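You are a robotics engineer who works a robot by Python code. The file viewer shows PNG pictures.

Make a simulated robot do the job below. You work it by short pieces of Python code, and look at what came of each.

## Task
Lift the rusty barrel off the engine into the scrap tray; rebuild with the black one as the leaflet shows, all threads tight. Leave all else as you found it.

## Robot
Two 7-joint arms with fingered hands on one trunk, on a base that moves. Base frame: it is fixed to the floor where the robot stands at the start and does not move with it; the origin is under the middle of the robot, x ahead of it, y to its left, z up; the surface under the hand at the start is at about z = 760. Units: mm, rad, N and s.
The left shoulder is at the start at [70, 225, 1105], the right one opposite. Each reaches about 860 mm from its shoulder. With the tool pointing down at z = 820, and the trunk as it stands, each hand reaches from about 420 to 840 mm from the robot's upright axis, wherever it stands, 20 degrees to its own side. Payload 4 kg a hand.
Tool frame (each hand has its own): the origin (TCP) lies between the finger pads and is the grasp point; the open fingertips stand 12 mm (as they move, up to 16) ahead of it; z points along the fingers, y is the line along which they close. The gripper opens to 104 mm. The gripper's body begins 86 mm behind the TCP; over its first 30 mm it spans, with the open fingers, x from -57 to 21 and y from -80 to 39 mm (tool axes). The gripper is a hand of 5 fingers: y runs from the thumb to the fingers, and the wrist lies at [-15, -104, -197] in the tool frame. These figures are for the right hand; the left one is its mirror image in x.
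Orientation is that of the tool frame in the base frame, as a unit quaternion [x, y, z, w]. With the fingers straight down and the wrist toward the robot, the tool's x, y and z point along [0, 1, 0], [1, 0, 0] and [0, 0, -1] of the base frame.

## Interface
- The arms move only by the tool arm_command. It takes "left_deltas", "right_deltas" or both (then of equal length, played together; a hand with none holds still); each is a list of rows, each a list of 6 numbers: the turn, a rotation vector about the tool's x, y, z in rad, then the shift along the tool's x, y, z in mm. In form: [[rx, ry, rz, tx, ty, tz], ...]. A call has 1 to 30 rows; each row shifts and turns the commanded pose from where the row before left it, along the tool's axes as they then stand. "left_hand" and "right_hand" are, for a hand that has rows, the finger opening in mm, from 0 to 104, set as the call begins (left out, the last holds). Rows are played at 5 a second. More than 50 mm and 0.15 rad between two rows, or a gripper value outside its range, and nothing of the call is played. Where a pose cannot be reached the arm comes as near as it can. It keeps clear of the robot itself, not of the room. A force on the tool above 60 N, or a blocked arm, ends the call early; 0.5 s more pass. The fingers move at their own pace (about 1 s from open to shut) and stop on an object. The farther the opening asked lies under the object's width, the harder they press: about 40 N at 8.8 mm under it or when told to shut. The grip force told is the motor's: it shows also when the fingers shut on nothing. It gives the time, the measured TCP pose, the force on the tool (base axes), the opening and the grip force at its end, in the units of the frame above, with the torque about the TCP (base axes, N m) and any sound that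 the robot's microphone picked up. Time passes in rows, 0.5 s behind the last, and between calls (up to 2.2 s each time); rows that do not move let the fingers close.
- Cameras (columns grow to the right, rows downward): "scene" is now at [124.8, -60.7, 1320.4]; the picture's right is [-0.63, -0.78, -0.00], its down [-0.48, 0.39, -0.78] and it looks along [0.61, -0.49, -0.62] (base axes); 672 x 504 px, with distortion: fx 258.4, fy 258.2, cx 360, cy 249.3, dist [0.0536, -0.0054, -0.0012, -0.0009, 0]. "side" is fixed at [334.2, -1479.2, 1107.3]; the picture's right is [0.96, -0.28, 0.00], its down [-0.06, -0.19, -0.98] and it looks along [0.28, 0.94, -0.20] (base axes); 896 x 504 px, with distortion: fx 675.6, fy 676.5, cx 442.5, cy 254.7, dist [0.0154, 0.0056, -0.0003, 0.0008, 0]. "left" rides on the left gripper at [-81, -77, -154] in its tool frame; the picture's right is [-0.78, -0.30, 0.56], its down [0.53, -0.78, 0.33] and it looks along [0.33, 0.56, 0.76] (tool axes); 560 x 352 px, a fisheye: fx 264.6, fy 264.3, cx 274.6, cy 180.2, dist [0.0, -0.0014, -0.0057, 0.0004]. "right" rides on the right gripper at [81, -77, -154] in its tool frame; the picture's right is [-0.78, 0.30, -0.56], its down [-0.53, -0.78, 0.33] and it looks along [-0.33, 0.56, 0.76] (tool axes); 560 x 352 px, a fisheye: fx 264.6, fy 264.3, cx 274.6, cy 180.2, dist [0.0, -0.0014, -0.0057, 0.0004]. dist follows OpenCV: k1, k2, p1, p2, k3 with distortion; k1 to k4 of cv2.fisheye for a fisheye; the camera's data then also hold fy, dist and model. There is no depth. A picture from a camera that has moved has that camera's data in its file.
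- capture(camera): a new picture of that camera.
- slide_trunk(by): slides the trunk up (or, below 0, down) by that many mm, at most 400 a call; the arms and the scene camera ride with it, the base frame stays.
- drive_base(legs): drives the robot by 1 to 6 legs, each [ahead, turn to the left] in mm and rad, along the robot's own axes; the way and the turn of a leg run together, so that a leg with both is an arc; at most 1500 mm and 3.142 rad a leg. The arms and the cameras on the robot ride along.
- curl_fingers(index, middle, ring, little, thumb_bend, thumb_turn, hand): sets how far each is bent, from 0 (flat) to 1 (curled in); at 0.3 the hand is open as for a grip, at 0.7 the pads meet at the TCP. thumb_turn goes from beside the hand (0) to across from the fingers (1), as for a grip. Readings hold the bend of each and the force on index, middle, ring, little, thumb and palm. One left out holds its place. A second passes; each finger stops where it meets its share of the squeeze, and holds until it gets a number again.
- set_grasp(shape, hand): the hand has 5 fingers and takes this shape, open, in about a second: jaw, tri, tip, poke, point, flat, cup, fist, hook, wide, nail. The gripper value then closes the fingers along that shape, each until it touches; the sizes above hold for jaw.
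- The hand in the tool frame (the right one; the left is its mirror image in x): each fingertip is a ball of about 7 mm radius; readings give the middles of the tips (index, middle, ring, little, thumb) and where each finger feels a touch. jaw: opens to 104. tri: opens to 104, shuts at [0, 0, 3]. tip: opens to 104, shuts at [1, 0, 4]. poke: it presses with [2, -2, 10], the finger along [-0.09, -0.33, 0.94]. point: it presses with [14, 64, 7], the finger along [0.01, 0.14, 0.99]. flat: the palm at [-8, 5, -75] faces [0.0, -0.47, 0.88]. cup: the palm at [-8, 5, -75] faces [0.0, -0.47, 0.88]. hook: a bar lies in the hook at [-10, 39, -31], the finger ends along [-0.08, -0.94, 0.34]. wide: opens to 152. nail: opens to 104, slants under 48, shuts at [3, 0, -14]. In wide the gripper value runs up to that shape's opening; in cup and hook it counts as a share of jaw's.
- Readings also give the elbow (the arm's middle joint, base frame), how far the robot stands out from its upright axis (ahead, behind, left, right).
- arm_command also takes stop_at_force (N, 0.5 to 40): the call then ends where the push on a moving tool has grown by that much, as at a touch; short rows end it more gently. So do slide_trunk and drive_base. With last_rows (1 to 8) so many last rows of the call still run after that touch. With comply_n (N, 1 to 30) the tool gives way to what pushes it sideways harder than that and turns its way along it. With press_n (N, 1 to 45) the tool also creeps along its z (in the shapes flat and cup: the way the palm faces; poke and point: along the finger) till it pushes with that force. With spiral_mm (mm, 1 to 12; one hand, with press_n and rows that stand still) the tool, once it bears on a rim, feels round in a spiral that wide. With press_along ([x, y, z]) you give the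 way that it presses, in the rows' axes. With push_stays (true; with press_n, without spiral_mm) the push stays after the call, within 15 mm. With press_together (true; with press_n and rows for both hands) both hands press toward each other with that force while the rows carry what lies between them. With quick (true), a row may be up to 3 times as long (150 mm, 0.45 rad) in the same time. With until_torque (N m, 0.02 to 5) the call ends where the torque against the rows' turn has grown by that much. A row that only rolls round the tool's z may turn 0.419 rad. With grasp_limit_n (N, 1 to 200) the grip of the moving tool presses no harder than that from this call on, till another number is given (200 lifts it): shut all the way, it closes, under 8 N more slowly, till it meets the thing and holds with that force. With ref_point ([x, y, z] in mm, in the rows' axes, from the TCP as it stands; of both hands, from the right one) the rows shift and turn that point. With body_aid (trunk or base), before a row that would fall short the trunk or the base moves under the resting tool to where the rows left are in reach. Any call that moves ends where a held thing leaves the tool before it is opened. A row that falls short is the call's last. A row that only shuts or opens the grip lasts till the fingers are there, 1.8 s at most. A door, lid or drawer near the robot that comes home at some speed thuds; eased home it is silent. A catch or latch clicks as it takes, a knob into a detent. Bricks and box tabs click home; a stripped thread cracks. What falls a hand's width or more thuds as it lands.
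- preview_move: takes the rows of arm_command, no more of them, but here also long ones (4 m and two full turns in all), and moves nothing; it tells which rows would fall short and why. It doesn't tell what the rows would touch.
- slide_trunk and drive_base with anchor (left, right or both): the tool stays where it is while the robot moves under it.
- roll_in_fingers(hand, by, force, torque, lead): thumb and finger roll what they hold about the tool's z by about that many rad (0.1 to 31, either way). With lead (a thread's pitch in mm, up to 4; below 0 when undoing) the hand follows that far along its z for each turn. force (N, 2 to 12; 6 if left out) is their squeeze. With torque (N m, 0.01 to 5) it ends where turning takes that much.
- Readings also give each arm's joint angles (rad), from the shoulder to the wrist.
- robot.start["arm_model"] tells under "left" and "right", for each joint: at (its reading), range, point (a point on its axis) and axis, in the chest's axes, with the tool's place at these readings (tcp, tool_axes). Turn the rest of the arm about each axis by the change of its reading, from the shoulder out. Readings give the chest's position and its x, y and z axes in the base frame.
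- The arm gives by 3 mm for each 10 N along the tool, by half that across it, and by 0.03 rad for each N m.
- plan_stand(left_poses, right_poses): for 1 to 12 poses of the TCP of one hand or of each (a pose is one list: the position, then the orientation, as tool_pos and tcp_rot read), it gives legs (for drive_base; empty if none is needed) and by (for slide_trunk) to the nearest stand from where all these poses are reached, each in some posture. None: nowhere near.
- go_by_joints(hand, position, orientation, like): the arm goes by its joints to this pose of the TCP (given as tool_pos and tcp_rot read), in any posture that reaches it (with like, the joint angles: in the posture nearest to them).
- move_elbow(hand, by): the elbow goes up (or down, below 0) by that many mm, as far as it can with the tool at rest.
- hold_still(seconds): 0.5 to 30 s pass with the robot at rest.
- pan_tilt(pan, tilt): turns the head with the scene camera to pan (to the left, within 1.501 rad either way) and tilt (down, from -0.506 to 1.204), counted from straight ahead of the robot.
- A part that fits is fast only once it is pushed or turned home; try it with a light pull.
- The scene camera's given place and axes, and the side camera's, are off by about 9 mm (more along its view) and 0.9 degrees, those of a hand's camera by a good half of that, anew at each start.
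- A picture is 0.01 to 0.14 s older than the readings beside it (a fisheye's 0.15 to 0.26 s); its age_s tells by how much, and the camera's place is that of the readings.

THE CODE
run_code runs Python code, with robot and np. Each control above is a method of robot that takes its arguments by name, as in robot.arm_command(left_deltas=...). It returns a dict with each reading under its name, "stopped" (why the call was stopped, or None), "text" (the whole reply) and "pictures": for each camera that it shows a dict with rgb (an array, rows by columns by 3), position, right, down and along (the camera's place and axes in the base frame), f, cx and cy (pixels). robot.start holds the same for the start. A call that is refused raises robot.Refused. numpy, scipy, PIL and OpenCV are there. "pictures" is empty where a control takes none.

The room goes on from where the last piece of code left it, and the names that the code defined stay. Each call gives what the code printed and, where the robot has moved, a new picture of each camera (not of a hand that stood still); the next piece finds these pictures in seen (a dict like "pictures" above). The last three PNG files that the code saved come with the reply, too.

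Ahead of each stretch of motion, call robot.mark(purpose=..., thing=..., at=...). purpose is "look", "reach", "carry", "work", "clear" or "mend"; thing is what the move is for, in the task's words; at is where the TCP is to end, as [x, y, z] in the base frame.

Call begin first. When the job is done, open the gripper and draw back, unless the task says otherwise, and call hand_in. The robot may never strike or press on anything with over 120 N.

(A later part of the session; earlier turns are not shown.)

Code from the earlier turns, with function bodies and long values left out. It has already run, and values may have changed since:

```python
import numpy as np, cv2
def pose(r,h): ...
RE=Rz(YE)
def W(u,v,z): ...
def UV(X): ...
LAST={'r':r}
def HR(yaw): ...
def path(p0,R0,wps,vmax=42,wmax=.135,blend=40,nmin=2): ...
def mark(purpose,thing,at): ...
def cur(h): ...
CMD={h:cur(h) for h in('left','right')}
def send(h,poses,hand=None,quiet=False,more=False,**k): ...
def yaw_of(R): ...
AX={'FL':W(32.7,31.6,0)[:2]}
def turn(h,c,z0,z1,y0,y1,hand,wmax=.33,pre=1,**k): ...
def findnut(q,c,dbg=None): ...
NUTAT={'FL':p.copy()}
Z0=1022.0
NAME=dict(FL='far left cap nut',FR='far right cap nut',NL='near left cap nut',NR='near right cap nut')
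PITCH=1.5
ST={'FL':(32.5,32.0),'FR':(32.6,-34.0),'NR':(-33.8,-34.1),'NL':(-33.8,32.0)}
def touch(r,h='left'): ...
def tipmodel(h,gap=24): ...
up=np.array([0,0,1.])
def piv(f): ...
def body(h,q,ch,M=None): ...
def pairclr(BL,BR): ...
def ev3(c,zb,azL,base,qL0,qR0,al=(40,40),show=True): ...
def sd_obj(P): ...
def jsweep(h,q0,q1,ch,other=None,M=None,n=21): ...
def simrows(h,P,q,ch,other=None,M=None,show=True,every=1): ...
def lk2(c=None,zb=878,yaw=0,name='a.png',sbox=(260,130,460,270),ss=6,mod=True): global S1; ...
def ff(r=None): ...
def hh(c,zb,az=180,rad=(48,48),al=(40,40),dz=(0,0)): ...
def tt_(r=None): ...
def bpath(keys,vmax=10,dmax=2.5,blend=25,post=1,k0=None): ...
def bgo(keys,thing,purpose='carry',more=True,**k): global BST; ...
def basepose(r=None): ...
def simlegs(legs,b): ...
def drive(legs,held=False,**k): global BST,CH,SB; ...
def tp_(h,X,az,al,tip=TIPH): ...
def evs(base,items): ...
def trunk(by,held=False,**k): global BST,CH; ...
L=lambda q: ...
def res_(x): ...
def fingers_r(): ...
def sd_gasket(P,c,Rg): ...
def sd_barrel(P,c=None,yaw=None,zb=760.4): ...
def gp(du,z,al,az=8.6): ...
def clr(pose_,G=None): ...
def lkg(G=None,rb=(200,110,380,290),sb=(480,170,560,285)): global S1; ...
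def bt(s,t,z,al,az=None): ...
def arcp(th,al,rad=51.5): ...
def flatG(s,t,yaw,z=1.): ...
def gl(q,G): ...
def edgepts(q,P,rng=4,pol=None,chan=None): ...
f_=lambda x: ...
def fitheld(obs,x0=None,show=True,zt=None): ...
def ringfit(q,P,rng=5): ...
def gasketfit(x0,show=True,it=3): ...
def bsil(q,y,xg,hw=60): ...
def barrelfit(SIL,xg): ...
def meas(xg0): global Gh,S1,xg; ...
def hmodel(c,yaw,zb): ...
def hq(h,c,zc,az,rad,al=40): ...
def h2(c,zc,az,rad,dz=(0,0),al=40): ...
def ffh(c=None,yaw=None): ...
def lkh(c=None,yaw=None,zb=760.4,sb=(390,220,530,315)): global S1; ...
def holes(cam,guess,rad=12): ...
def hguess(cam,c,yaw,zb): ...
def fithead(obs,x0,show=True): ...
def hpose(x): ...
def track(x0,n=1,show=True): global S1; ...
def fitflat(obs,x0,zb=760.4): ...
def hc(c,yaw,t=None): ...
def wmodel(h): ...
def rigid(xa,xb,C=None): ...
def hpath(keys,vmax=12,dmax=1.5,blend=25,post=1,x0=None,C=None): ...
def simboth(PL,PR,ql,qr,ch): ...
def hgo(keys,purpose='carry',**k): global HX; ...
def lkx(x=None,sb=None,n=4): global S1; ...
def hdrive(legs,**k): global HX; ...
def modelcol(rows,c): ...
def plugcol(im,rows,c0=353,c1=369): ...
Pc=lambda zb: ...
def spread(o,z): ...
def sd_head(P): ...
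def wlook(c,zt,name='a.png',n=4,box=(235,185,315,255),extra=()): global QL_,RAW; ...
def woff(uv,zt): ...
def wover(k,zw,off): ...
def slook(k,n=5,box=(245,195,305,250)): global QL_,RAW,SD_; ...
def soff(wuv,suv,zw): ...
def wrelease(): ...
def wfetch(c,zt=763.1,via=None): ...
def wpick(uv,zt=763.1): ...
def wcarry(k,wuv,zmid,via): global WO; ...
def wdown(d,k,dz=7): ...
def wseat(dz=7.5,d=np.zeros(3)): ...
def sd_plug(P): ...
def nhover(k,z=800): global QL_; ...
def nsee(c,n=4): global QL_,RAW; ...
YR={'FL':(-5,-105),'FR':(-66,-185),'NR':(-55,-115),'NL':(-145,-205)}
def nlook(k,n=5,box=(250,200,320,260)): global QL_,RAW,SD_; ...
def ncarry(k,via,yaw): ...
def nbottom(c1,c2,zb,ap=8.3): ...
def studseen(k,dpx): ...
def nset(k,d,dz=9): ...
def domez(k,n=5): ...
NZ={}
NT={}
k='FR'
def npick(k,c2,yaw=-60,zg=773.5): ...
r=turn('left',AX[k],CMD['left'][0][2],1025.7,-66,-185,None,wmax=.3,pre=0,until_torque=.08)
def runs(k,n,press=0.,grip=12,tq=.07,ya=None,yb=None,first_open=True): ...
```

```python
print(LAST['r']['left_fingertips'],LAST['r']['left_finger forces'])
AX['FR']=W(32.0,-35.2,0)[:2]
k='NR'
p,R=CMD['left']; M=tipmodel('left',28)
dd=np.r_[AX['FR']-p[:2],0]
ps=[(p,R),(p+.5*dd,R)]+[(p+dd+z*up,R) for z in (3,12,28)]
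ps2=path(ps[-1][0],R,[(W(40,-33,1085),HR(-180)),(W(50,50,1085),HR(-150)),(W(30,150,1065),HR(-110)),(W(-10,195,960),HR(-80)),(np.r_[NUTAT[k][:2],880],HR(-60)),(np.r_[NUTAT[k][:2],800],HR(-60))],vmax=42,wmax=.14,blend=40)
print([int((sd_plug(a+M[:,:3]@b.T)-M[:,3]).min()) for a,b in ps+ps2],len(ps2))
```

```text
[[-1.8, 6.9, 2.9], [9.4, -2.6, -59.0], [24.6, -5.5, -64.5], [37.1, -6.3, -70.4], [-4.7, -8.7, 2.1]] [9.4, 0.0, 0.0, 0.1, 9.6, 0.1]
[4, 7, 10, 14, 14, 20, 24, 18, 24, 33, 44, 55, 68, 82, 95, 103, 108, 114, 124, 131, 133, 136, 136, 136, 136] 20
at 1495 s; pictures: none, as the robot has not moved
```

```python
mark('clear',NAME['FR'],ps[-1][0])
r=send('left',ps,27); print(r['left_finger forces'],touch(r))
if not r['stopped']:
    mark('reach',NAME[k],np.r_[NUTAT[k][:2],800])
    r=send('left',ps2+[ps2[-1]]*2,30,more=True)
    c2=nsee(np.r_[NUTAT[k][:2],760.4]); print(domez('FR'),domez('NL'))
```

```text
t 1497.0 left uvz [  30.94  -38.64 1047.8 ] rpy [ -0.25  -0.4  175.91] F [0.78 0.19 0.  ] M [-0.01  0.05  0.01] gap 27.0 grip 0.0 stop: None
[0.0, 0.0, 0.0, 0.0, 0.1, 0.1] []
t 1501.6 left uvz [-23.53 193.18 800.1 ] rpy [  0.11  -0.04 -60.05] F [-0.74 -0.58  0.  ] M [-0.01  0.03  0.02] gap 28.7 grip 0.1 stop: None
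    ff [0.0, 0.0, 0.0, 0.0, 0.0, 0.1] tips [-0.1, 22.2, 4.1] [-0.1, -22.8, 3.3] q [0.737, 0.874, -1.628, 1.801, 0.609, -0.431, 0.297] elbow [-176.57  531.43 1157.5 ] chest z 1325.3 ['f: [0.175, -2.793]']
nut [-21.2 195.7 760.4] area 0.82 tcp [-22.5 193.2 800.1] cmd [-22.1 196.9 800. ]
(165.84, 382, 221) (163.38, 339, 225)
at 1502 s; pictures: scene, left, side, a.png
```

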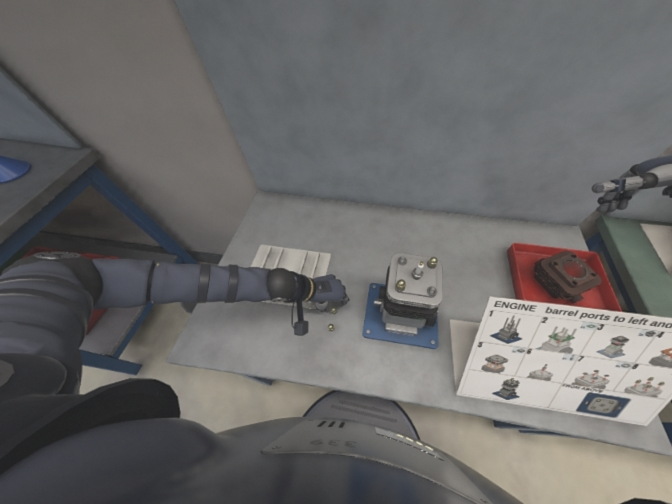

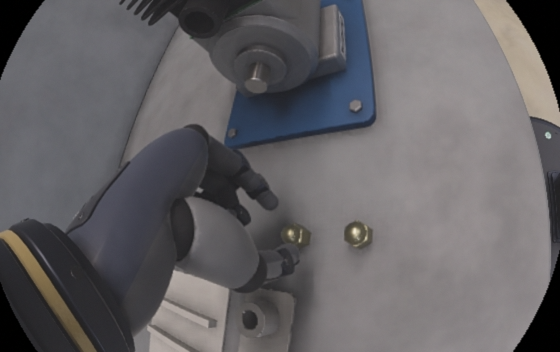

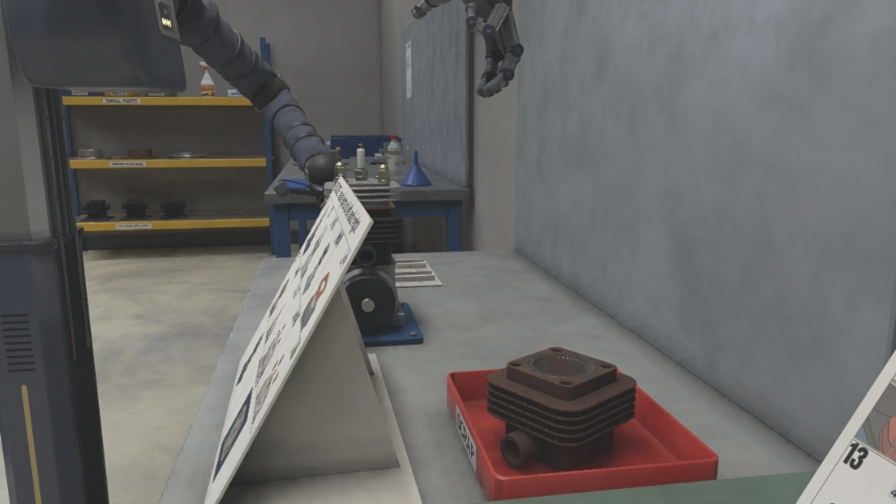

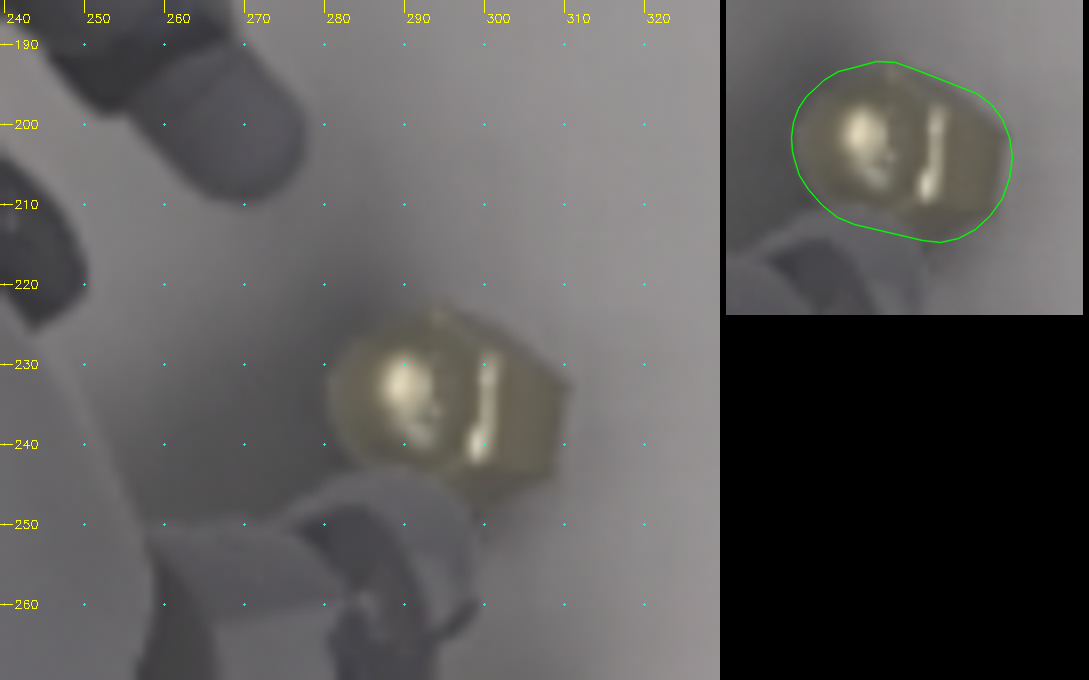

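```python
NO_=npick(k,c2+RE@np.array([0,1.,0]),zg=774.2)
```

```text
t 1504.3 left uvz [-20.07 195.57 773.3 ] rpy [  0.11  -0.04 -60.05] F [ 0.68  0.18 -0.2 ] M [ 0.01  0.01 -0.04] gap 12.3 grip 12.0 stop: None
[11.5, 0.0, 0.0, 0.0, 11.5, 0.0] [-0.8, 12.1, 4.1] [0.3, -15.1, 3.2] ['left_touch: [[-0.3, 5.6, 4.4], -, -, -, [-1.0, -10.7, 3.1]]']
[11.4, 0.1, 0.0, 0.0, 11.4, 0.1] ['left_touch: [[0.8, 6.9, 3.8], -, -, -, [-1.0, -10.2, 3.0]]']
nut [-23.6 195.1 795.9] area 0.8 tcp [-20.  195.4 809.2] cmd [-20.3 196.8 809.2]
off [-3.3 -1.7 13.2]
at 1506 s; pictures: scene, left, side, a.png
```

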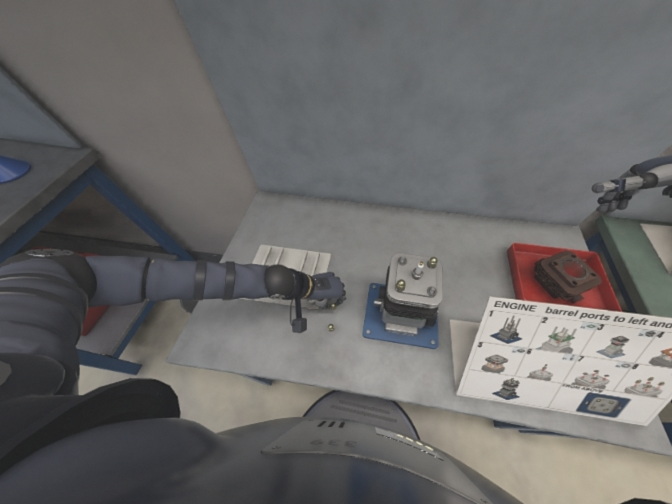

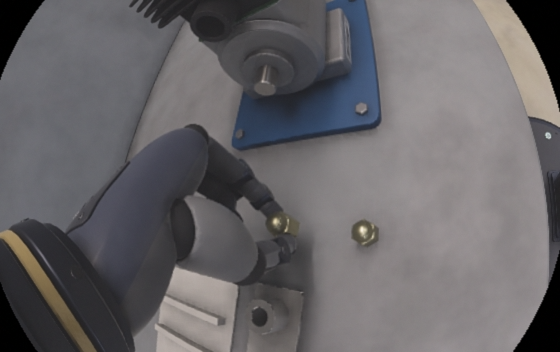

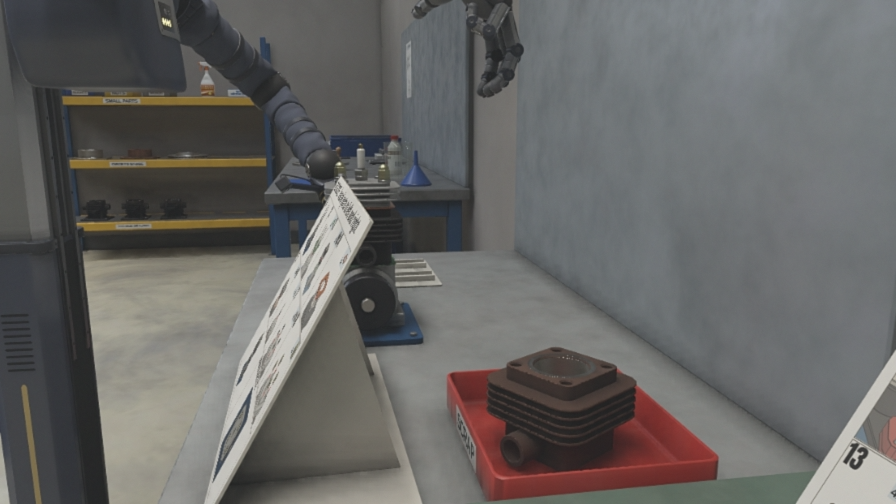

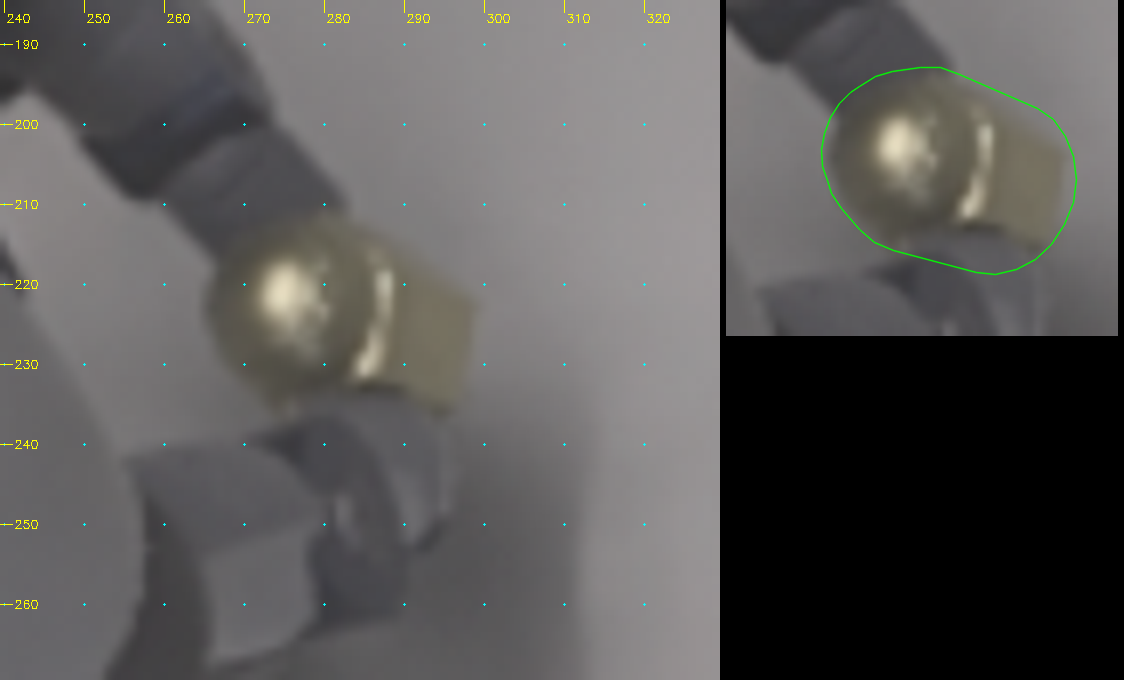

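```python
via=[(W(-40,150,1072),HR(-58)),(W(-52,20,1078),HR(-55))]
p,R=CMD['left']; R1=HR(-55); tg=W(*ST[k],1024.5)-R1@NO_
ps=path(p,R,[(np.r_[p[:2],910],R)]+via+[(tg+40*up,R1),(tg+6*up,R1)],vmax=42,wmax=.14,blend=40)+[(tg,R1),(tg-10*up,R1)]
M=tipmodel('left',16); cl=[int((sd_plug(a+M[:,:3]@b.T)-M[:,3]).min()) for a,b in ps]; print(cl)
print([np.round(UV(a)).tolist() for a,b in ps])
if min(cl)>=5: r=ncarry(k,via,-55)
```

```text
[139, 139, 138, 131, 120, 113, 108, 92, 65, 39, 29, 33, 29, 28, 25, 20]
[[-20.0, 197.0, 827.0], [-20.0, 197.0, 863.0], [-21.0, 195.0, 902.0], [-24.0, 188.0, 940.0], [-29.0, 177.0, 978.0], [-33.0, 166.0, 1015.0], [-38.0, 154.0, 1051.0], [-42.0, 129.0, 1071.0], [-45.0, 91.0, 1075.0], [-49.0, 52.0, 1077.0], [-47.0, 14.0, 1078.0], [-35.0, -23.0, 1077.0], [-30.0, -34.0, 1059.0], [-30.0, -34.0, 1044.0], [-30.0, -34.0, 1038.0], [-30.0, -34.0, 1028.0]]
19 25
t 1509.6 left uvz [ -31.17  -32.02 1036.3 ] rpy [ -0.08  -0.21 -55.21] F [ 0.77  0.29 -0.9 ] M [-0.01  0.03  0.01] gap 12.3 grip 11.9 stop: None
    ff [11.2, 0.1, 0.1, 0.1, 11.2, 0.0] tips [-0.8, 12.1, 4.1] [0.3, -15.1, 3.2] q [1.175, 0.312, -1.513, 2.07, 0.73, -1.243, 0.853] elbow [ -36.14  370.27 1204.1 ] chest z 1324.5 ['f: [3.665, -2.094]']
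['left_touch: [[-0.6, 8.0, 4.8], -, -, -, [-0.9, -9.3, 2.7]]']
tcp [ -31.3  -32.6 1036.3] cmd [ -30.1  -33.5 1037.7]
at 1510 s; pictures: scene, left, side, a.png
```

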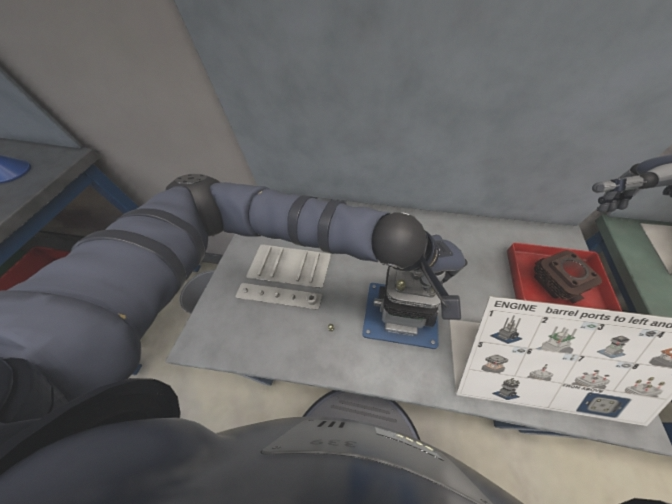

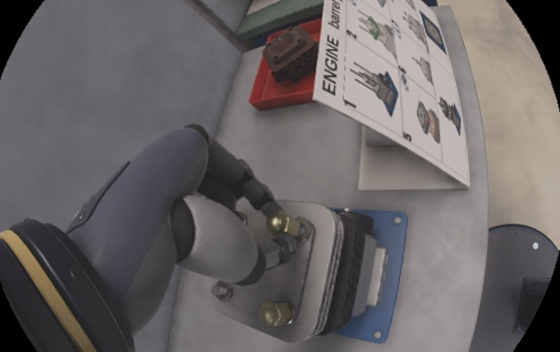

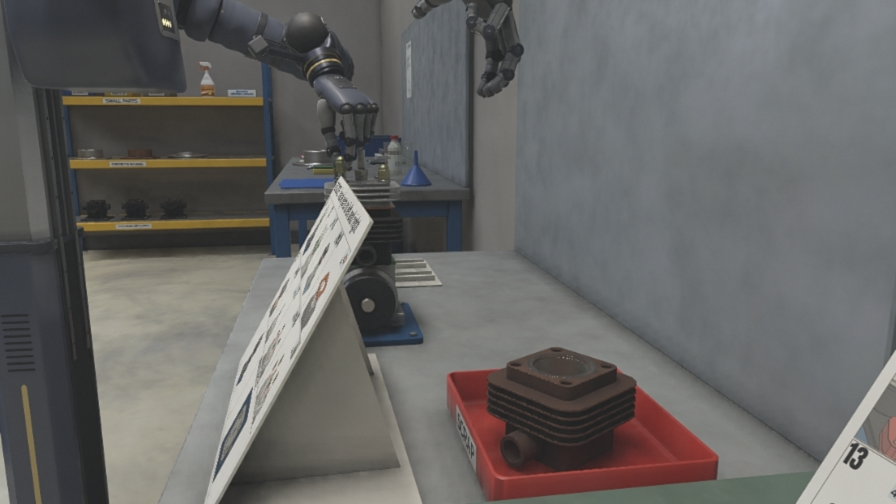

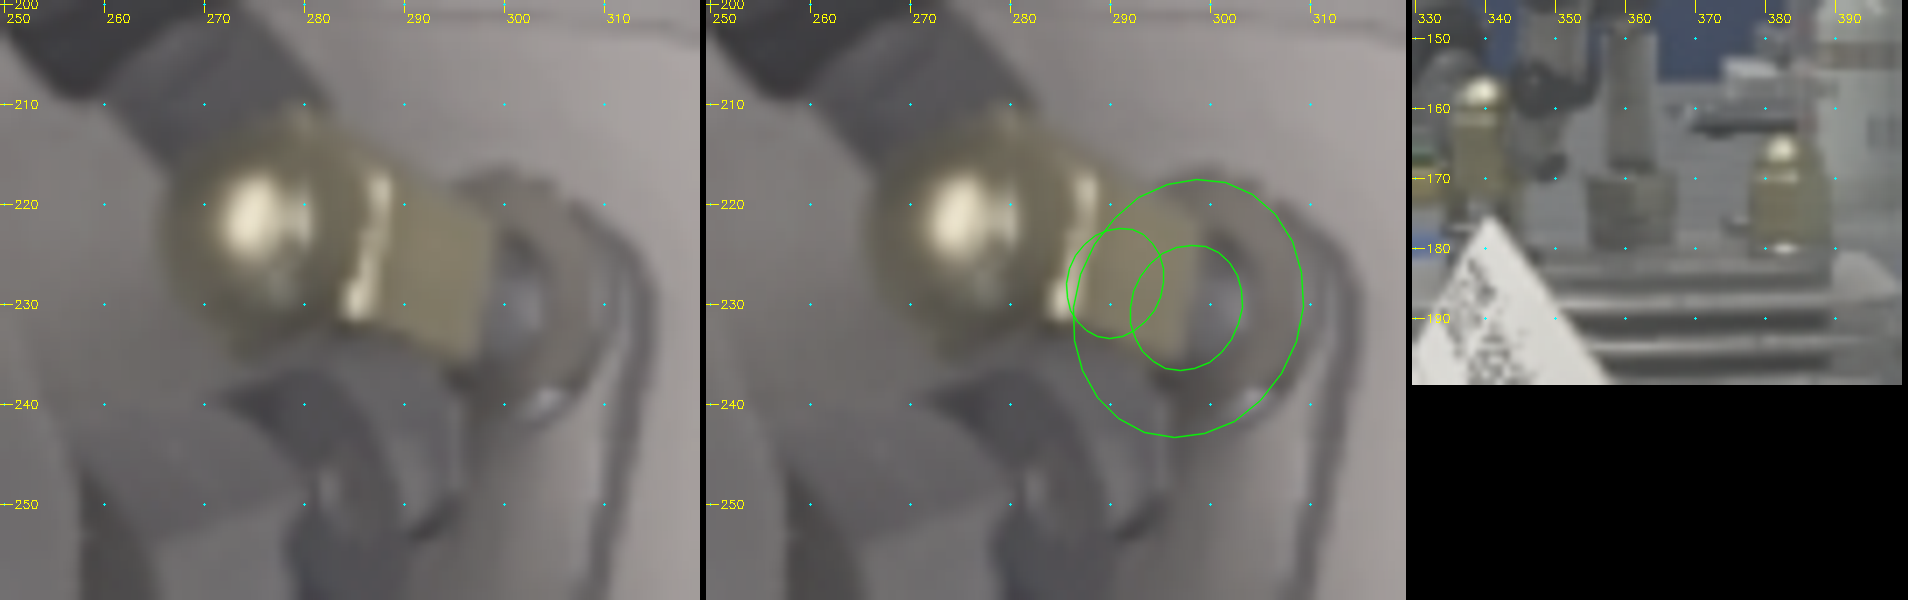

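```python
p,R=cur('left'); zb=p[2]-13.2
nb=nbottom((299.3,221.8),(296.8,236.2),zb); s=studseen(k,(1.3,-.6))
c3,ar=findnut(QL_,np.r_[(p+R@NO_)[:2],zb]); print('findnut',UV(c3),ar,'model',UV(p+R@NO_))
print('d1',RE.T@(s-nb),'d2',RE.T@(s-c3))
```

```text
side 10.6 nut bottom [ -34.4  -33.4 1023.1]
stud [ -34.9  -34.7 1008.5]
findnut [ -35.16  -34.48 1023.13] 0.853999678014889 model [ -34.95  -33.22 1023.13]
d1 [ -0.51  -1.3  -14.63] d2 [  0.3   -0.22 -14.63]
at 1510 s; pictures: none, as the robot has not moved
```

```python
d=RE@np.array([-.1,-.9,0]); r=nset(k,d,dz=10)
```

```text
t 1512.0 left uvz [ -31.26  -33.03 1027.9 ] rpy [ -0.08  -0.21 -55.21] F [-0.03  1.2  -0.2 ] M [-0.01 -0.02  0.05] gap 12.2 grip 12.0 stop: stopped in row 9 (left hand): the force on the tool changed by as much as was asked; the commanded pose now li
[10.9, 0.1, 0.1, 0.0, 11.6, 0.0] ['left_touch: [[0.5, 6.7, 4.1], -, -, -, [-0.8, -10.2, 2.8]]']
tcp [ -31.4  -33.2 1028.6] cmd [ -31.4  -33.2 1028.6]
at 1512 s; pictures: scene, left, side, a.png
```

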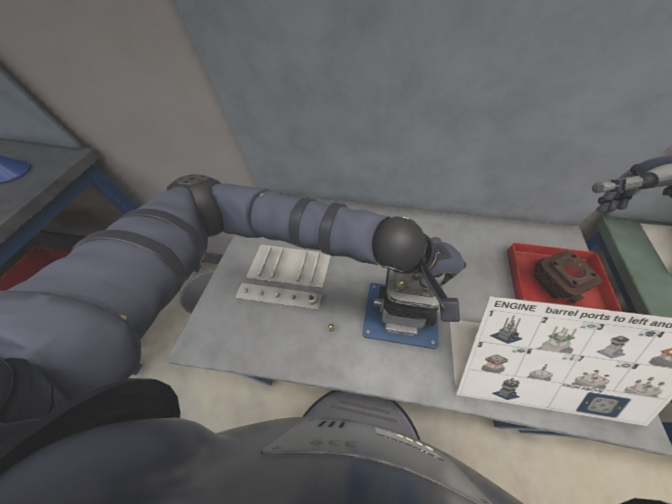

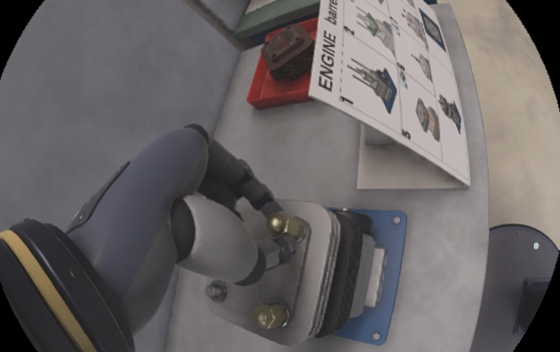

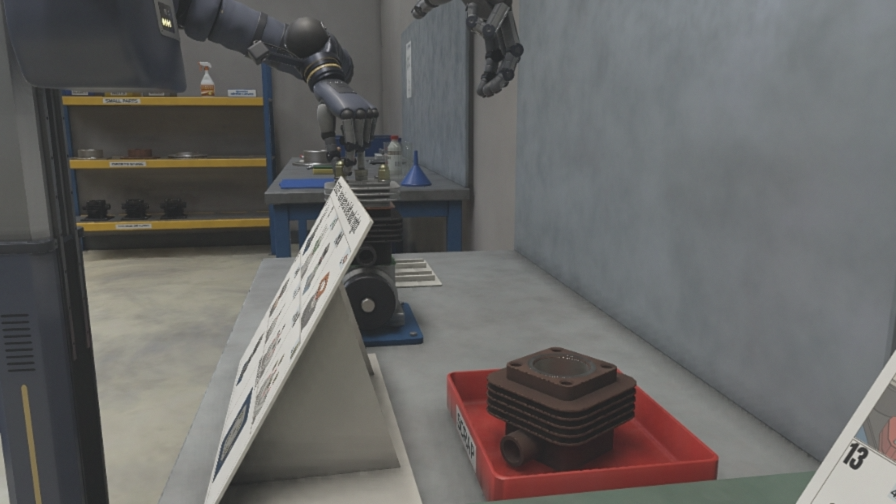

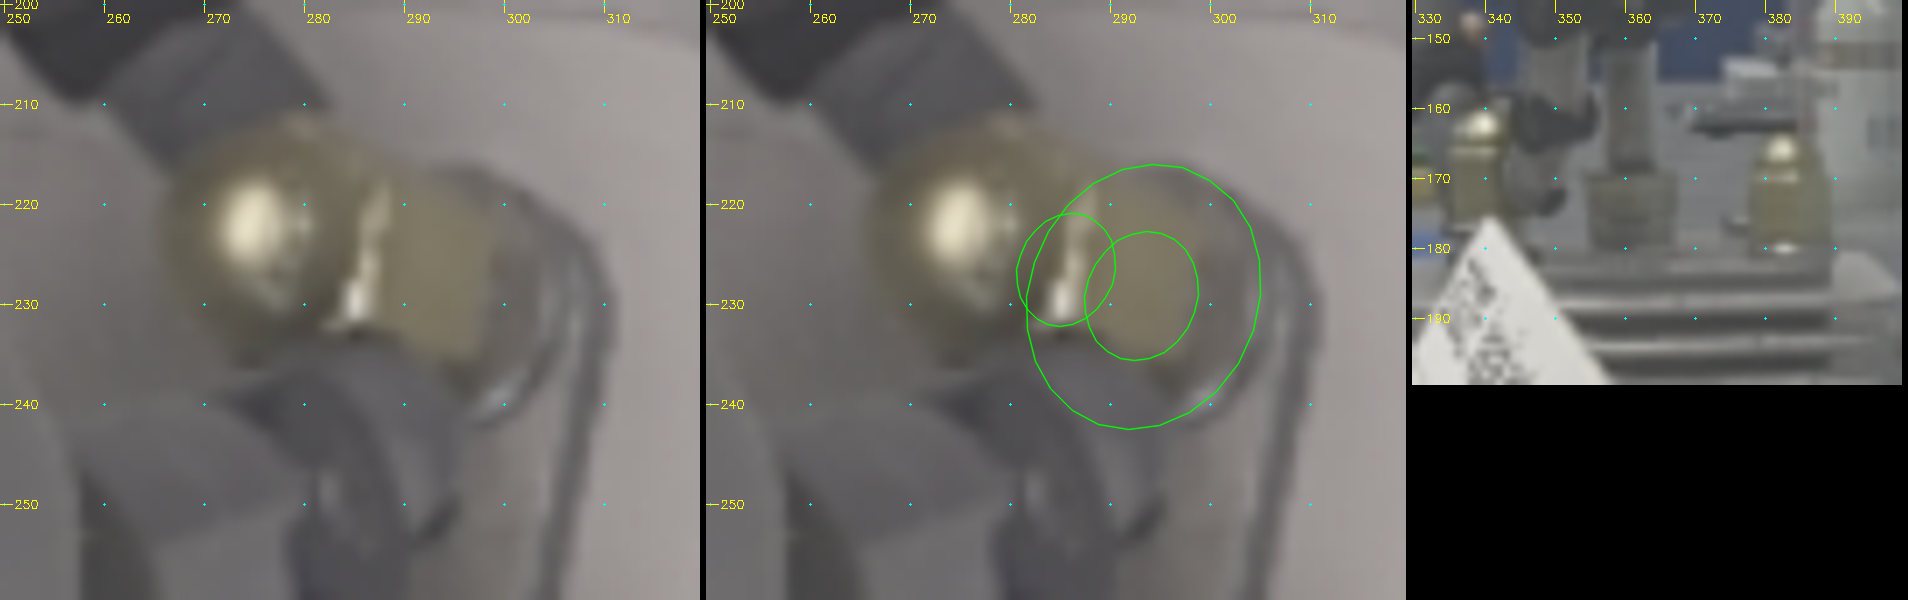

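```python
for kk in ('NR','FL'):
  for z in (1027,1021):
    for g in (16,26):
        M=tipmodel('left',g); ys=list(range(10,-190,-10))
        print(kk,z,g,[(y,int((sd_plug(W(*ST[kk],z)+M[:,:3]@HR(y).T)-M[:,3]).min())) for y in ys])
print(domez('NR'))
```

```text
NR 1027 16 [(10, -3), (0, -6), (-10, -3), (-20, 0), (-30, 2), (-40, 7), (-50, 15), (-60, 21), (-70, 22), (-80, 21), (-90, 18), (-100, 16), (-110, 13), (-120, 10), (-130, 8), (-140, 8), (-150, 8), (-160, 9), (-170, 12), (-180, 15)]
NR 1027 26 [(10, -3), (0, -6), (-10, -3), (-20, 0), (-30, 2), (-40, 7), (-50, 15), (-60, 21), (-70, 22), (-80, 19), (-90, 16), (-100, 13), (-110, 10), (-120, 6), (-130, 4), (-140, 3), (-150, 4), (-160, 7), (-170, 10), (-180, 15)]
NR 1021 16 [(10, -5), (0, -7), (-10, -5), (-20, -6), (-30, -2), (-40, 5), (-50, 13), (-60, 15), (-70, 17), (-80, 20), (-90, 18), (-100, 16), (-110, 13), (-120, 10), (-130, 6), (-140, 5), (-150, 4), (-160, 6), (-170, 9), (-180, 13)]
NR 1021 26 [(10, -5), (0, -7), (-10, -5), (-20, -6), (-30, -2), (-40, 5), (-50, 13), (-60, 15), (-70, 17), (-80, 19), (-90, 16), (-100, 13), (-110, 10), (-120, 6), (-130, 4), (-140, 2), (-150, 2), (-160, 4), (-170, 8), (-180, 13)]
FL 1027 16 [(10, 12), (0, 15), (-10, 19), (-20, 23), (-30, 26), (-40, 28), (-50, 27), (-60, 25), (-70, 22), (-80, 18), (-90, 13), (-100, 7), (-110, 1), (-120, -3), (-130, -5), (-140, -2), (-150, 0), (-160, 0), (-170, -3), (-180, -6)]
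FL 1027 26 [(10, 10), (0, 15), (-10, 19), (-20, 23), (-30, 26), (-40, 30), (-50, 29), (-60, 25), (-70, 22), (-80, 18), (-90, 13), (-100, 7), (-110, 1), (-120, -4), (-130, -8), (-140, -4), (-150, 0), (-160, 0), (-170, -3), (-180, -6)]
FL 1021 16 [(10, 9), (0, 13), (-10, 17), (-20, 22), (-30, 25), (-40, 28), (-50, 27), (-60, 24), (-70, 20), (-80, 15), (-90, 11), (-100, 6), (-110, 0), (-120, -6), (-130, -8), (-140, -5), (-150, -2), (-160, -1), (-170, -5), (-180, -7)]
FL 1021 26 [(10, 8), (0, 12), (-10, 17), (-20, 22), (-30, 26), (-40, 30), (-50, 29), (-60, 25), (-70, 21), (-80, 16), (-90, 10), (-100, 6), (-110, 0), (-120, -7), (-130, -10), (-140, -7), (-150, -2), (-160, -1), (-170, -5), (-180, -7)]
(162.28, 340, 214)
at 1512 s; pictures: none, as the robot has not moved
```

```python
p,R=CMD['left']; off=np.array([-3.3,-1.5,0]); ca=p+R@off; print(UV(ca))
mark('work',NAME[k],np.r_[ca[:2],Z0])
ps=[(np.r_[(ca-HR(y)@off)[:2],z],HR(y)) for y,z in ((-56,1027.6),(-63,1027.1),(-76,1026.9),(-90,1026.8),(-103,1026.7),(-112,1026.6),(-115,1026.6))]
r=send('left',ps,until_torque=.1); print(r['left_finger forces'],domez(k))
AX[k]=ca[:2]+(RE@np.array([.3,0,0]))[:2]; NT[k]=60; NZ[k]=1027.
if not r['stopped']: print(runs(k,4,press=.7,tq=.08))
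nlook(k)
```

```text
[ -34.95  -33.84 1028.62]
t 1513.7 left uvz [ -32.39  -38.29 1028.7 ] rpy [   0.04   -0.23 -115.13] F [-0.51  0.04  3.8 ] M [-0.02 -0.    0.01] gap 12.4 grip 11.8 stop: None
[11.2, 0.1, 0.1, 0.0, 12.1, 0.0] (170.72, 338, 79)
0 t 1519.1 dome before (162.41, 340, 195) turned 120 z 1026.7/1026.1 F [-0.4 -2.   0.9] Mz -0.01 gap 12.2
1 t 1523.4 dome before (162.59, 340, 198) turned 180 z 1026.5/1026.4 F [-0.5 -1.7  0.7] Mz 0.01 gap 11.7
2 t 1528.0 dome before (162.74, 340, 207) turned 240 z 1026.2/1026.3 F [-0.6 -2.3 -0.7] Mz 0.06 gap 12.7
3 t 1532.6 dome before (162.92, 340, 202) turned 300 z 1026.0/1025.8 F [-1.1  0.8  0.4] Mz 0.03 gap 12.1
on
tcp [ -35.2  -36.  1025.6] cmd [ -34.8  -34.5 1025.3]
at 1533 s; pictures: scene, left, side, a.png
```

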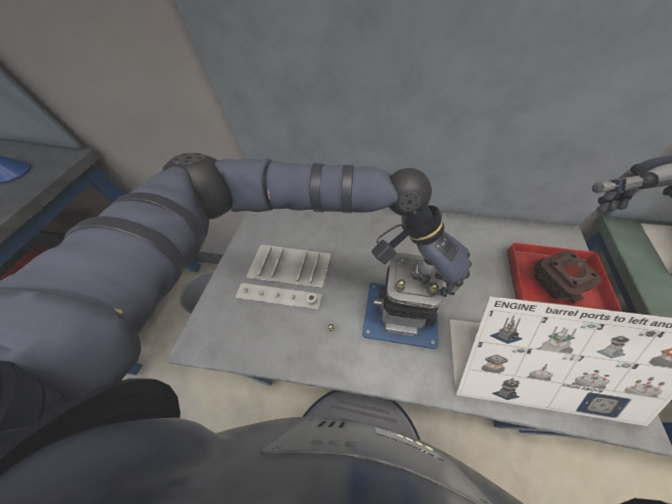

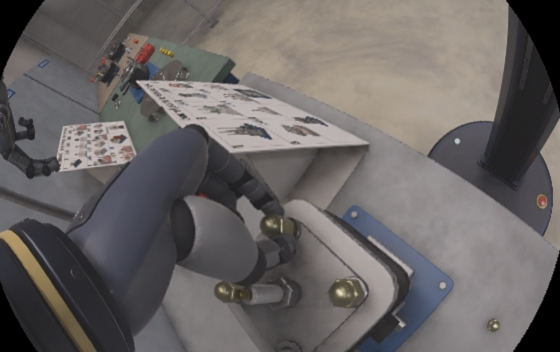

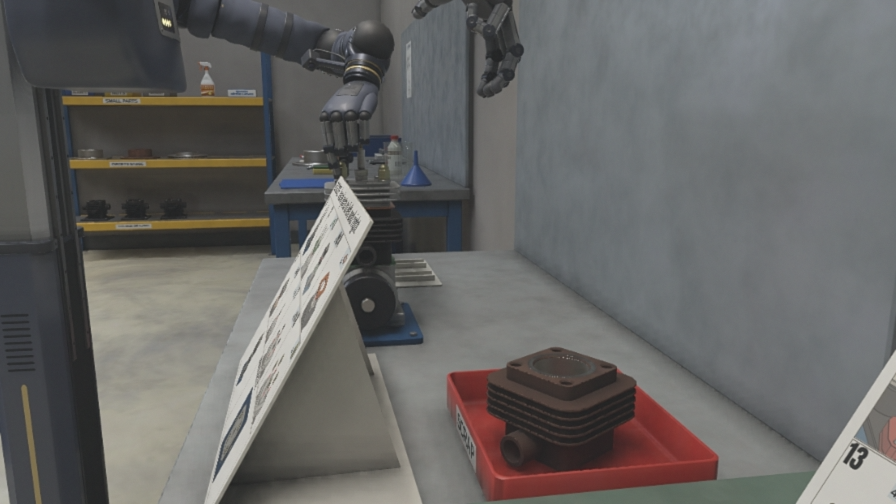

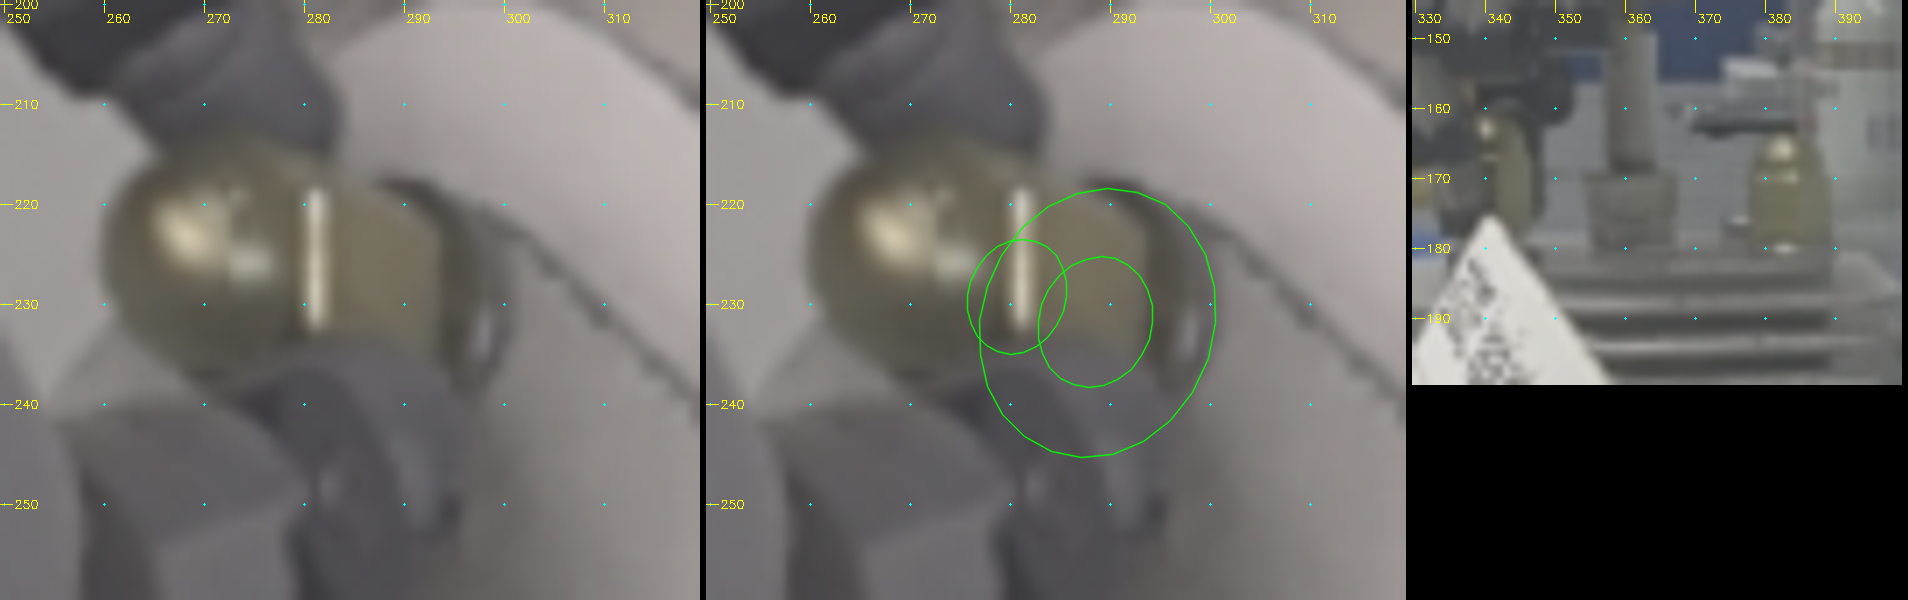

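```python
print(runs(k,22,press=.3,tq=.08)); nlook(k)
```

```text
0 t 1537.2 dome before (163.12, 340, 201) turned 360 z 1025.7/1024.9 F [-1.5 -0.7  0.9] Mz 0.02 gap 10.2
1 t 1541.8 dome before (163.3, 340, 191) turned 420 z 1025.5/1023.1 F [-0.4  0.6 -1.2] Mz 0.0 gap 12.9
2 t 1547.2 dome before (163.52, 340, 174) turned 480 z 1025.2/1023.0 F [ 0.9  2.2 -0.2] Mz -0.02 gap 12.3
3 t 1551.6 dome before (163.6, 340, 200) turned 540 z 1025.0/1023.5 F [ 1.2  1.5 -0.1] Mz 0.03 gap 10.8
4 t 1556.2 dome before (163.7, 340, 198) turned 600 z 1024.7/1023.6 F [1.9 0.4 0.5] Mz 0.02 gap 11.7
5 t 1560.8 dome before (163.87, 340, 199) turned 661 z 1024.5/1024.1 F [1.  2.4 2.1] Mz -0.01 gap 10.5
6 t 1565.3 dome before (164.12, 340, 194) turned 720 z 1024.2/1023.4 F [2.4 1.1 0.3] Mz 0.06 gap 10.6
7 t 1569.9 dome before (164.24, 340, 195) turned 781 z 1024.0/1024.0 F [ 0.2 -1.9  0.1] Mz 0.03 gap 10.7
8 t 1574.2 dome before (164.44, 340, 205) turned 841 z 1023.7/1024.1 F [-0.3 -0.3 -0.3] Mz 0.01 gap 10.0
9 t 1578.7 dome before (164.56, 340, 208) turned 901 z 1023.5/1022.3 F [ 0.9 -0.1 -0.9] Mz 0.0 gap 10.6
10 t 1583.2 dome before (164.69, 340, 189) turned 961 z 1023.2/1023.7 F [-0.8 -1.   0.9] Mz 0.03 gap 9.4
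11 t 1588.3 dome before (164.91, 340, 192) turned 1021 z 1023.0/1021.8 F [-1.1 -2.1 -0.7] Mz 0.04 gap 11.5
12 t 1593.8 dome before (165.15, 340, 182) turned 1081 z 1022.7/1022.2 F [-1.3  0.7  0.9] Mz 0.01 gap 10.6
13 t 1598.3 dome before (165.29, 340, 201) turned 1141 z 1022.5/1022.0 F [ 1.3 -0.8 -0.2] Mz 0.04 gap 12.1
14 t 1602.7 dome before (165.41, 340, 201) turned 1201 z 1022.2/1020.7 F [-0.9 -0.5  0.9] Mz 0.0 gap 13.1
15 t 1607.8 dome before (165.54, 340, 190) turned 1261 z 1022.0/1020.5 F [-0.  -2.6 -0.3] Mz 0.0 gap 13.2
16 t 1612.4 dome before (165.7, 340, 196) turned 1321 z 1022.0/1022.4 F [ 0.2 -0.7  0.6] Mz 0.03 gap 12.6
17 t 1616.8 dome before (165.89, 340, 189) turned 1381 z 1022.0/1022.3 F [-2.7 -0.8  0. ] Mz 0.06 gap 13.9
18 t 1621.4 dome before (166.1, 340, 205) turned 1441 z 1022.0/1022.0 F [-1.9  0.2 -0.4] Mz -0.02 gap 8.9
19 t 1626.0 dome before (166.28, 340, 207) turned 1500 z 1022.0/1022.4 F [ 1.4 -0.3 -0.4] Mz 0.07 gap 12.6
t 1630.3 left uvz [ -33.44  -34.18 1021.4 ] rpy [  0.16   0.2  -72.34] F [1.02 0.82 1.1 ] M [ 0.01 -0.02  0.12] gap 14.1 grip 11.7 stop: stopped in row 3 (left hand): the torque grew by the amount asked; the commanded pose is now the measured one
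20 t 1630.3 dome before (166.39, 340, 201) turned 1518 z 1022.0/1021.4 F [1.  0.8 1.1] Mz 0.12 gap 14.1
stopped
tcp [ -33.3  -34.5 1021.8] cmd [ -33.3  -34.5 1021.8]
at 1630 s; pictures: scene, left, side, a.png
```

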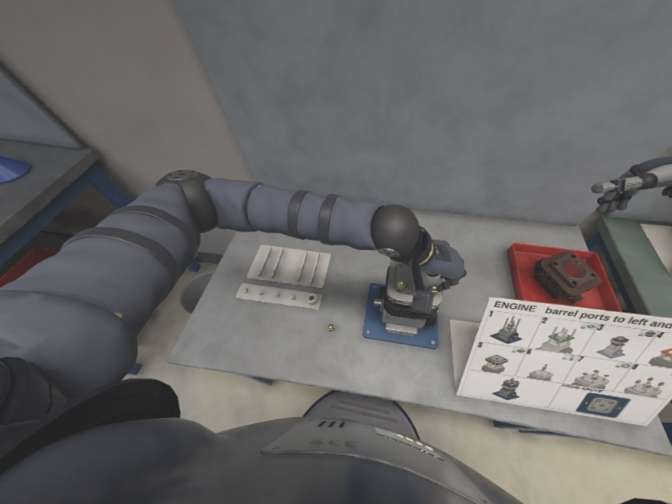

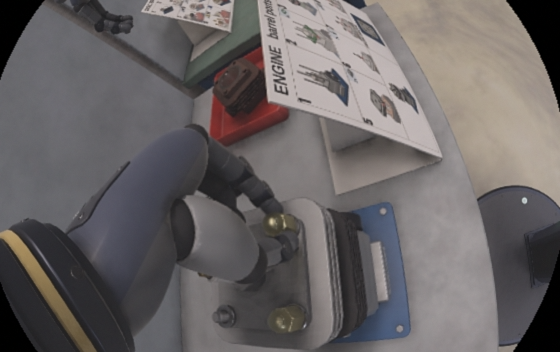

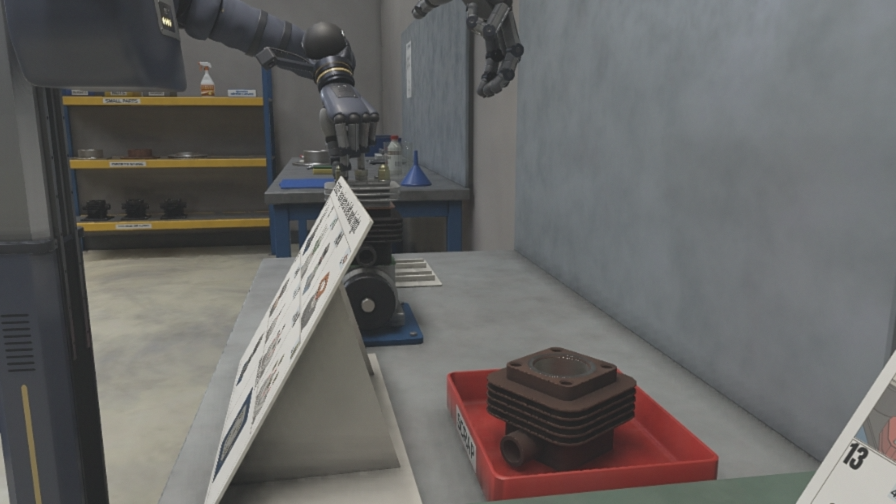

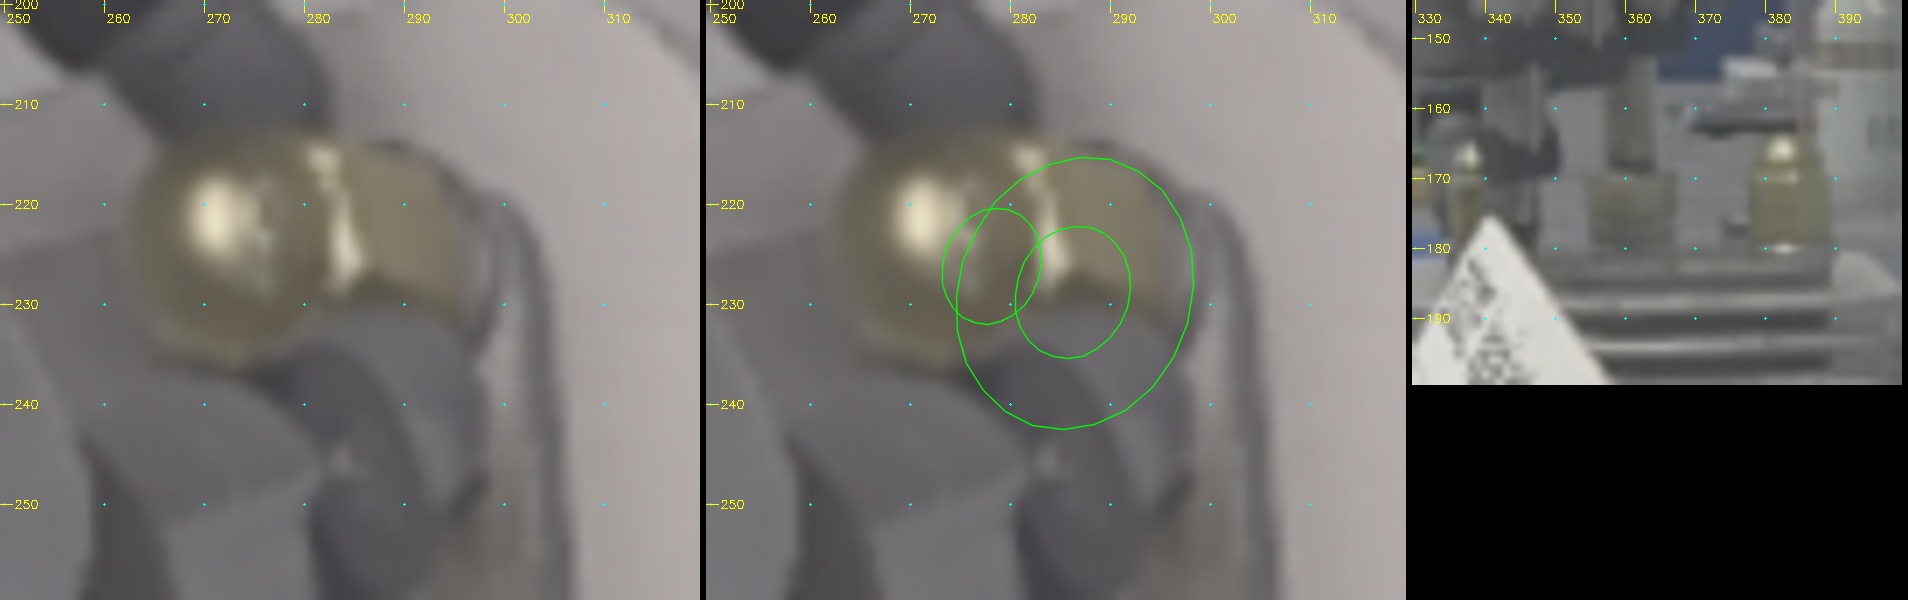

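```python
QB=QL_; 
p,R=CMD['left']; y0=yaw_of(R); print(y0, LAST['r']['left_fingertips'],touch(LAST['r']))
mark('work',NAME[k],p)
r=send('left',[(p,R)]*3,0,grasp_limit_n=22); print(r['left_finger forces'],r['left_fingertips'][0],r['left_fingertips'][4],touch(r))
r=send('left',[(p,HR(y0-a)) for a in (2,4,6,8,10,12,12,12)],until_torque=.1); print(r['left_finger forces'],r['left_fingertips'][0],r['left_fingertips'][4],touch(r))
nlook(k)
```

```text
-72.30874395411216 [[-1.8, 13.2, 3.7], [8.1, -3.0, -56.9], [24.6, -5.4, -64.4], [37.1, -6.8, -69.3], [-2.0, -14.0, 2.8]] ['left_touch: [[-3.0, 10.4, 4.0], -, -, -, [-0.8, -8.9, 2.9]]']
t 1631.0 left uvz [ -33.84  -34.22 1021.3 ] rpy [  0.16   0.2  -72.22] F [2.57 2.2  0.7 ] M [ 0.   -0.01  0.13] gap 12.3 grip 22.5 stop: None
[20.7, 0.0, 0.0, 0.1, 20.5, 0.0] [-0.4, 13.1, 3.7] [-2.2, -13.0, 2.9] ['left_touch: [[-1.9, 9.7, 4.2], -, -, -, [-1.0, -8.5, 2.8]]']
t 1633.9 left uvz [ -33.97  -33.94 1021.7 ] rpy [  0.01   0.11 -83.81] F [ 0.25 -0.48  0.1 ] M [-0.05  0.    0.19] gap 11.8 grip 21.5 stop: None
[23.1, 0.0, 0.0, 0.0, 21.7, 0.0] [-0.1, 13.3, 4.0] [-2.2, -13.0, 2.9] ['left_touch: [[-1.5, 10.1, 4.0], -, -, -, [0.0, -9.0, 2.8]]']
tcp [ -34.5  -34.3 1022.1] cmd [ -33.3  -34.5 1021.8]
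at 1634 s; pictures: scene, left, side, a.png
```

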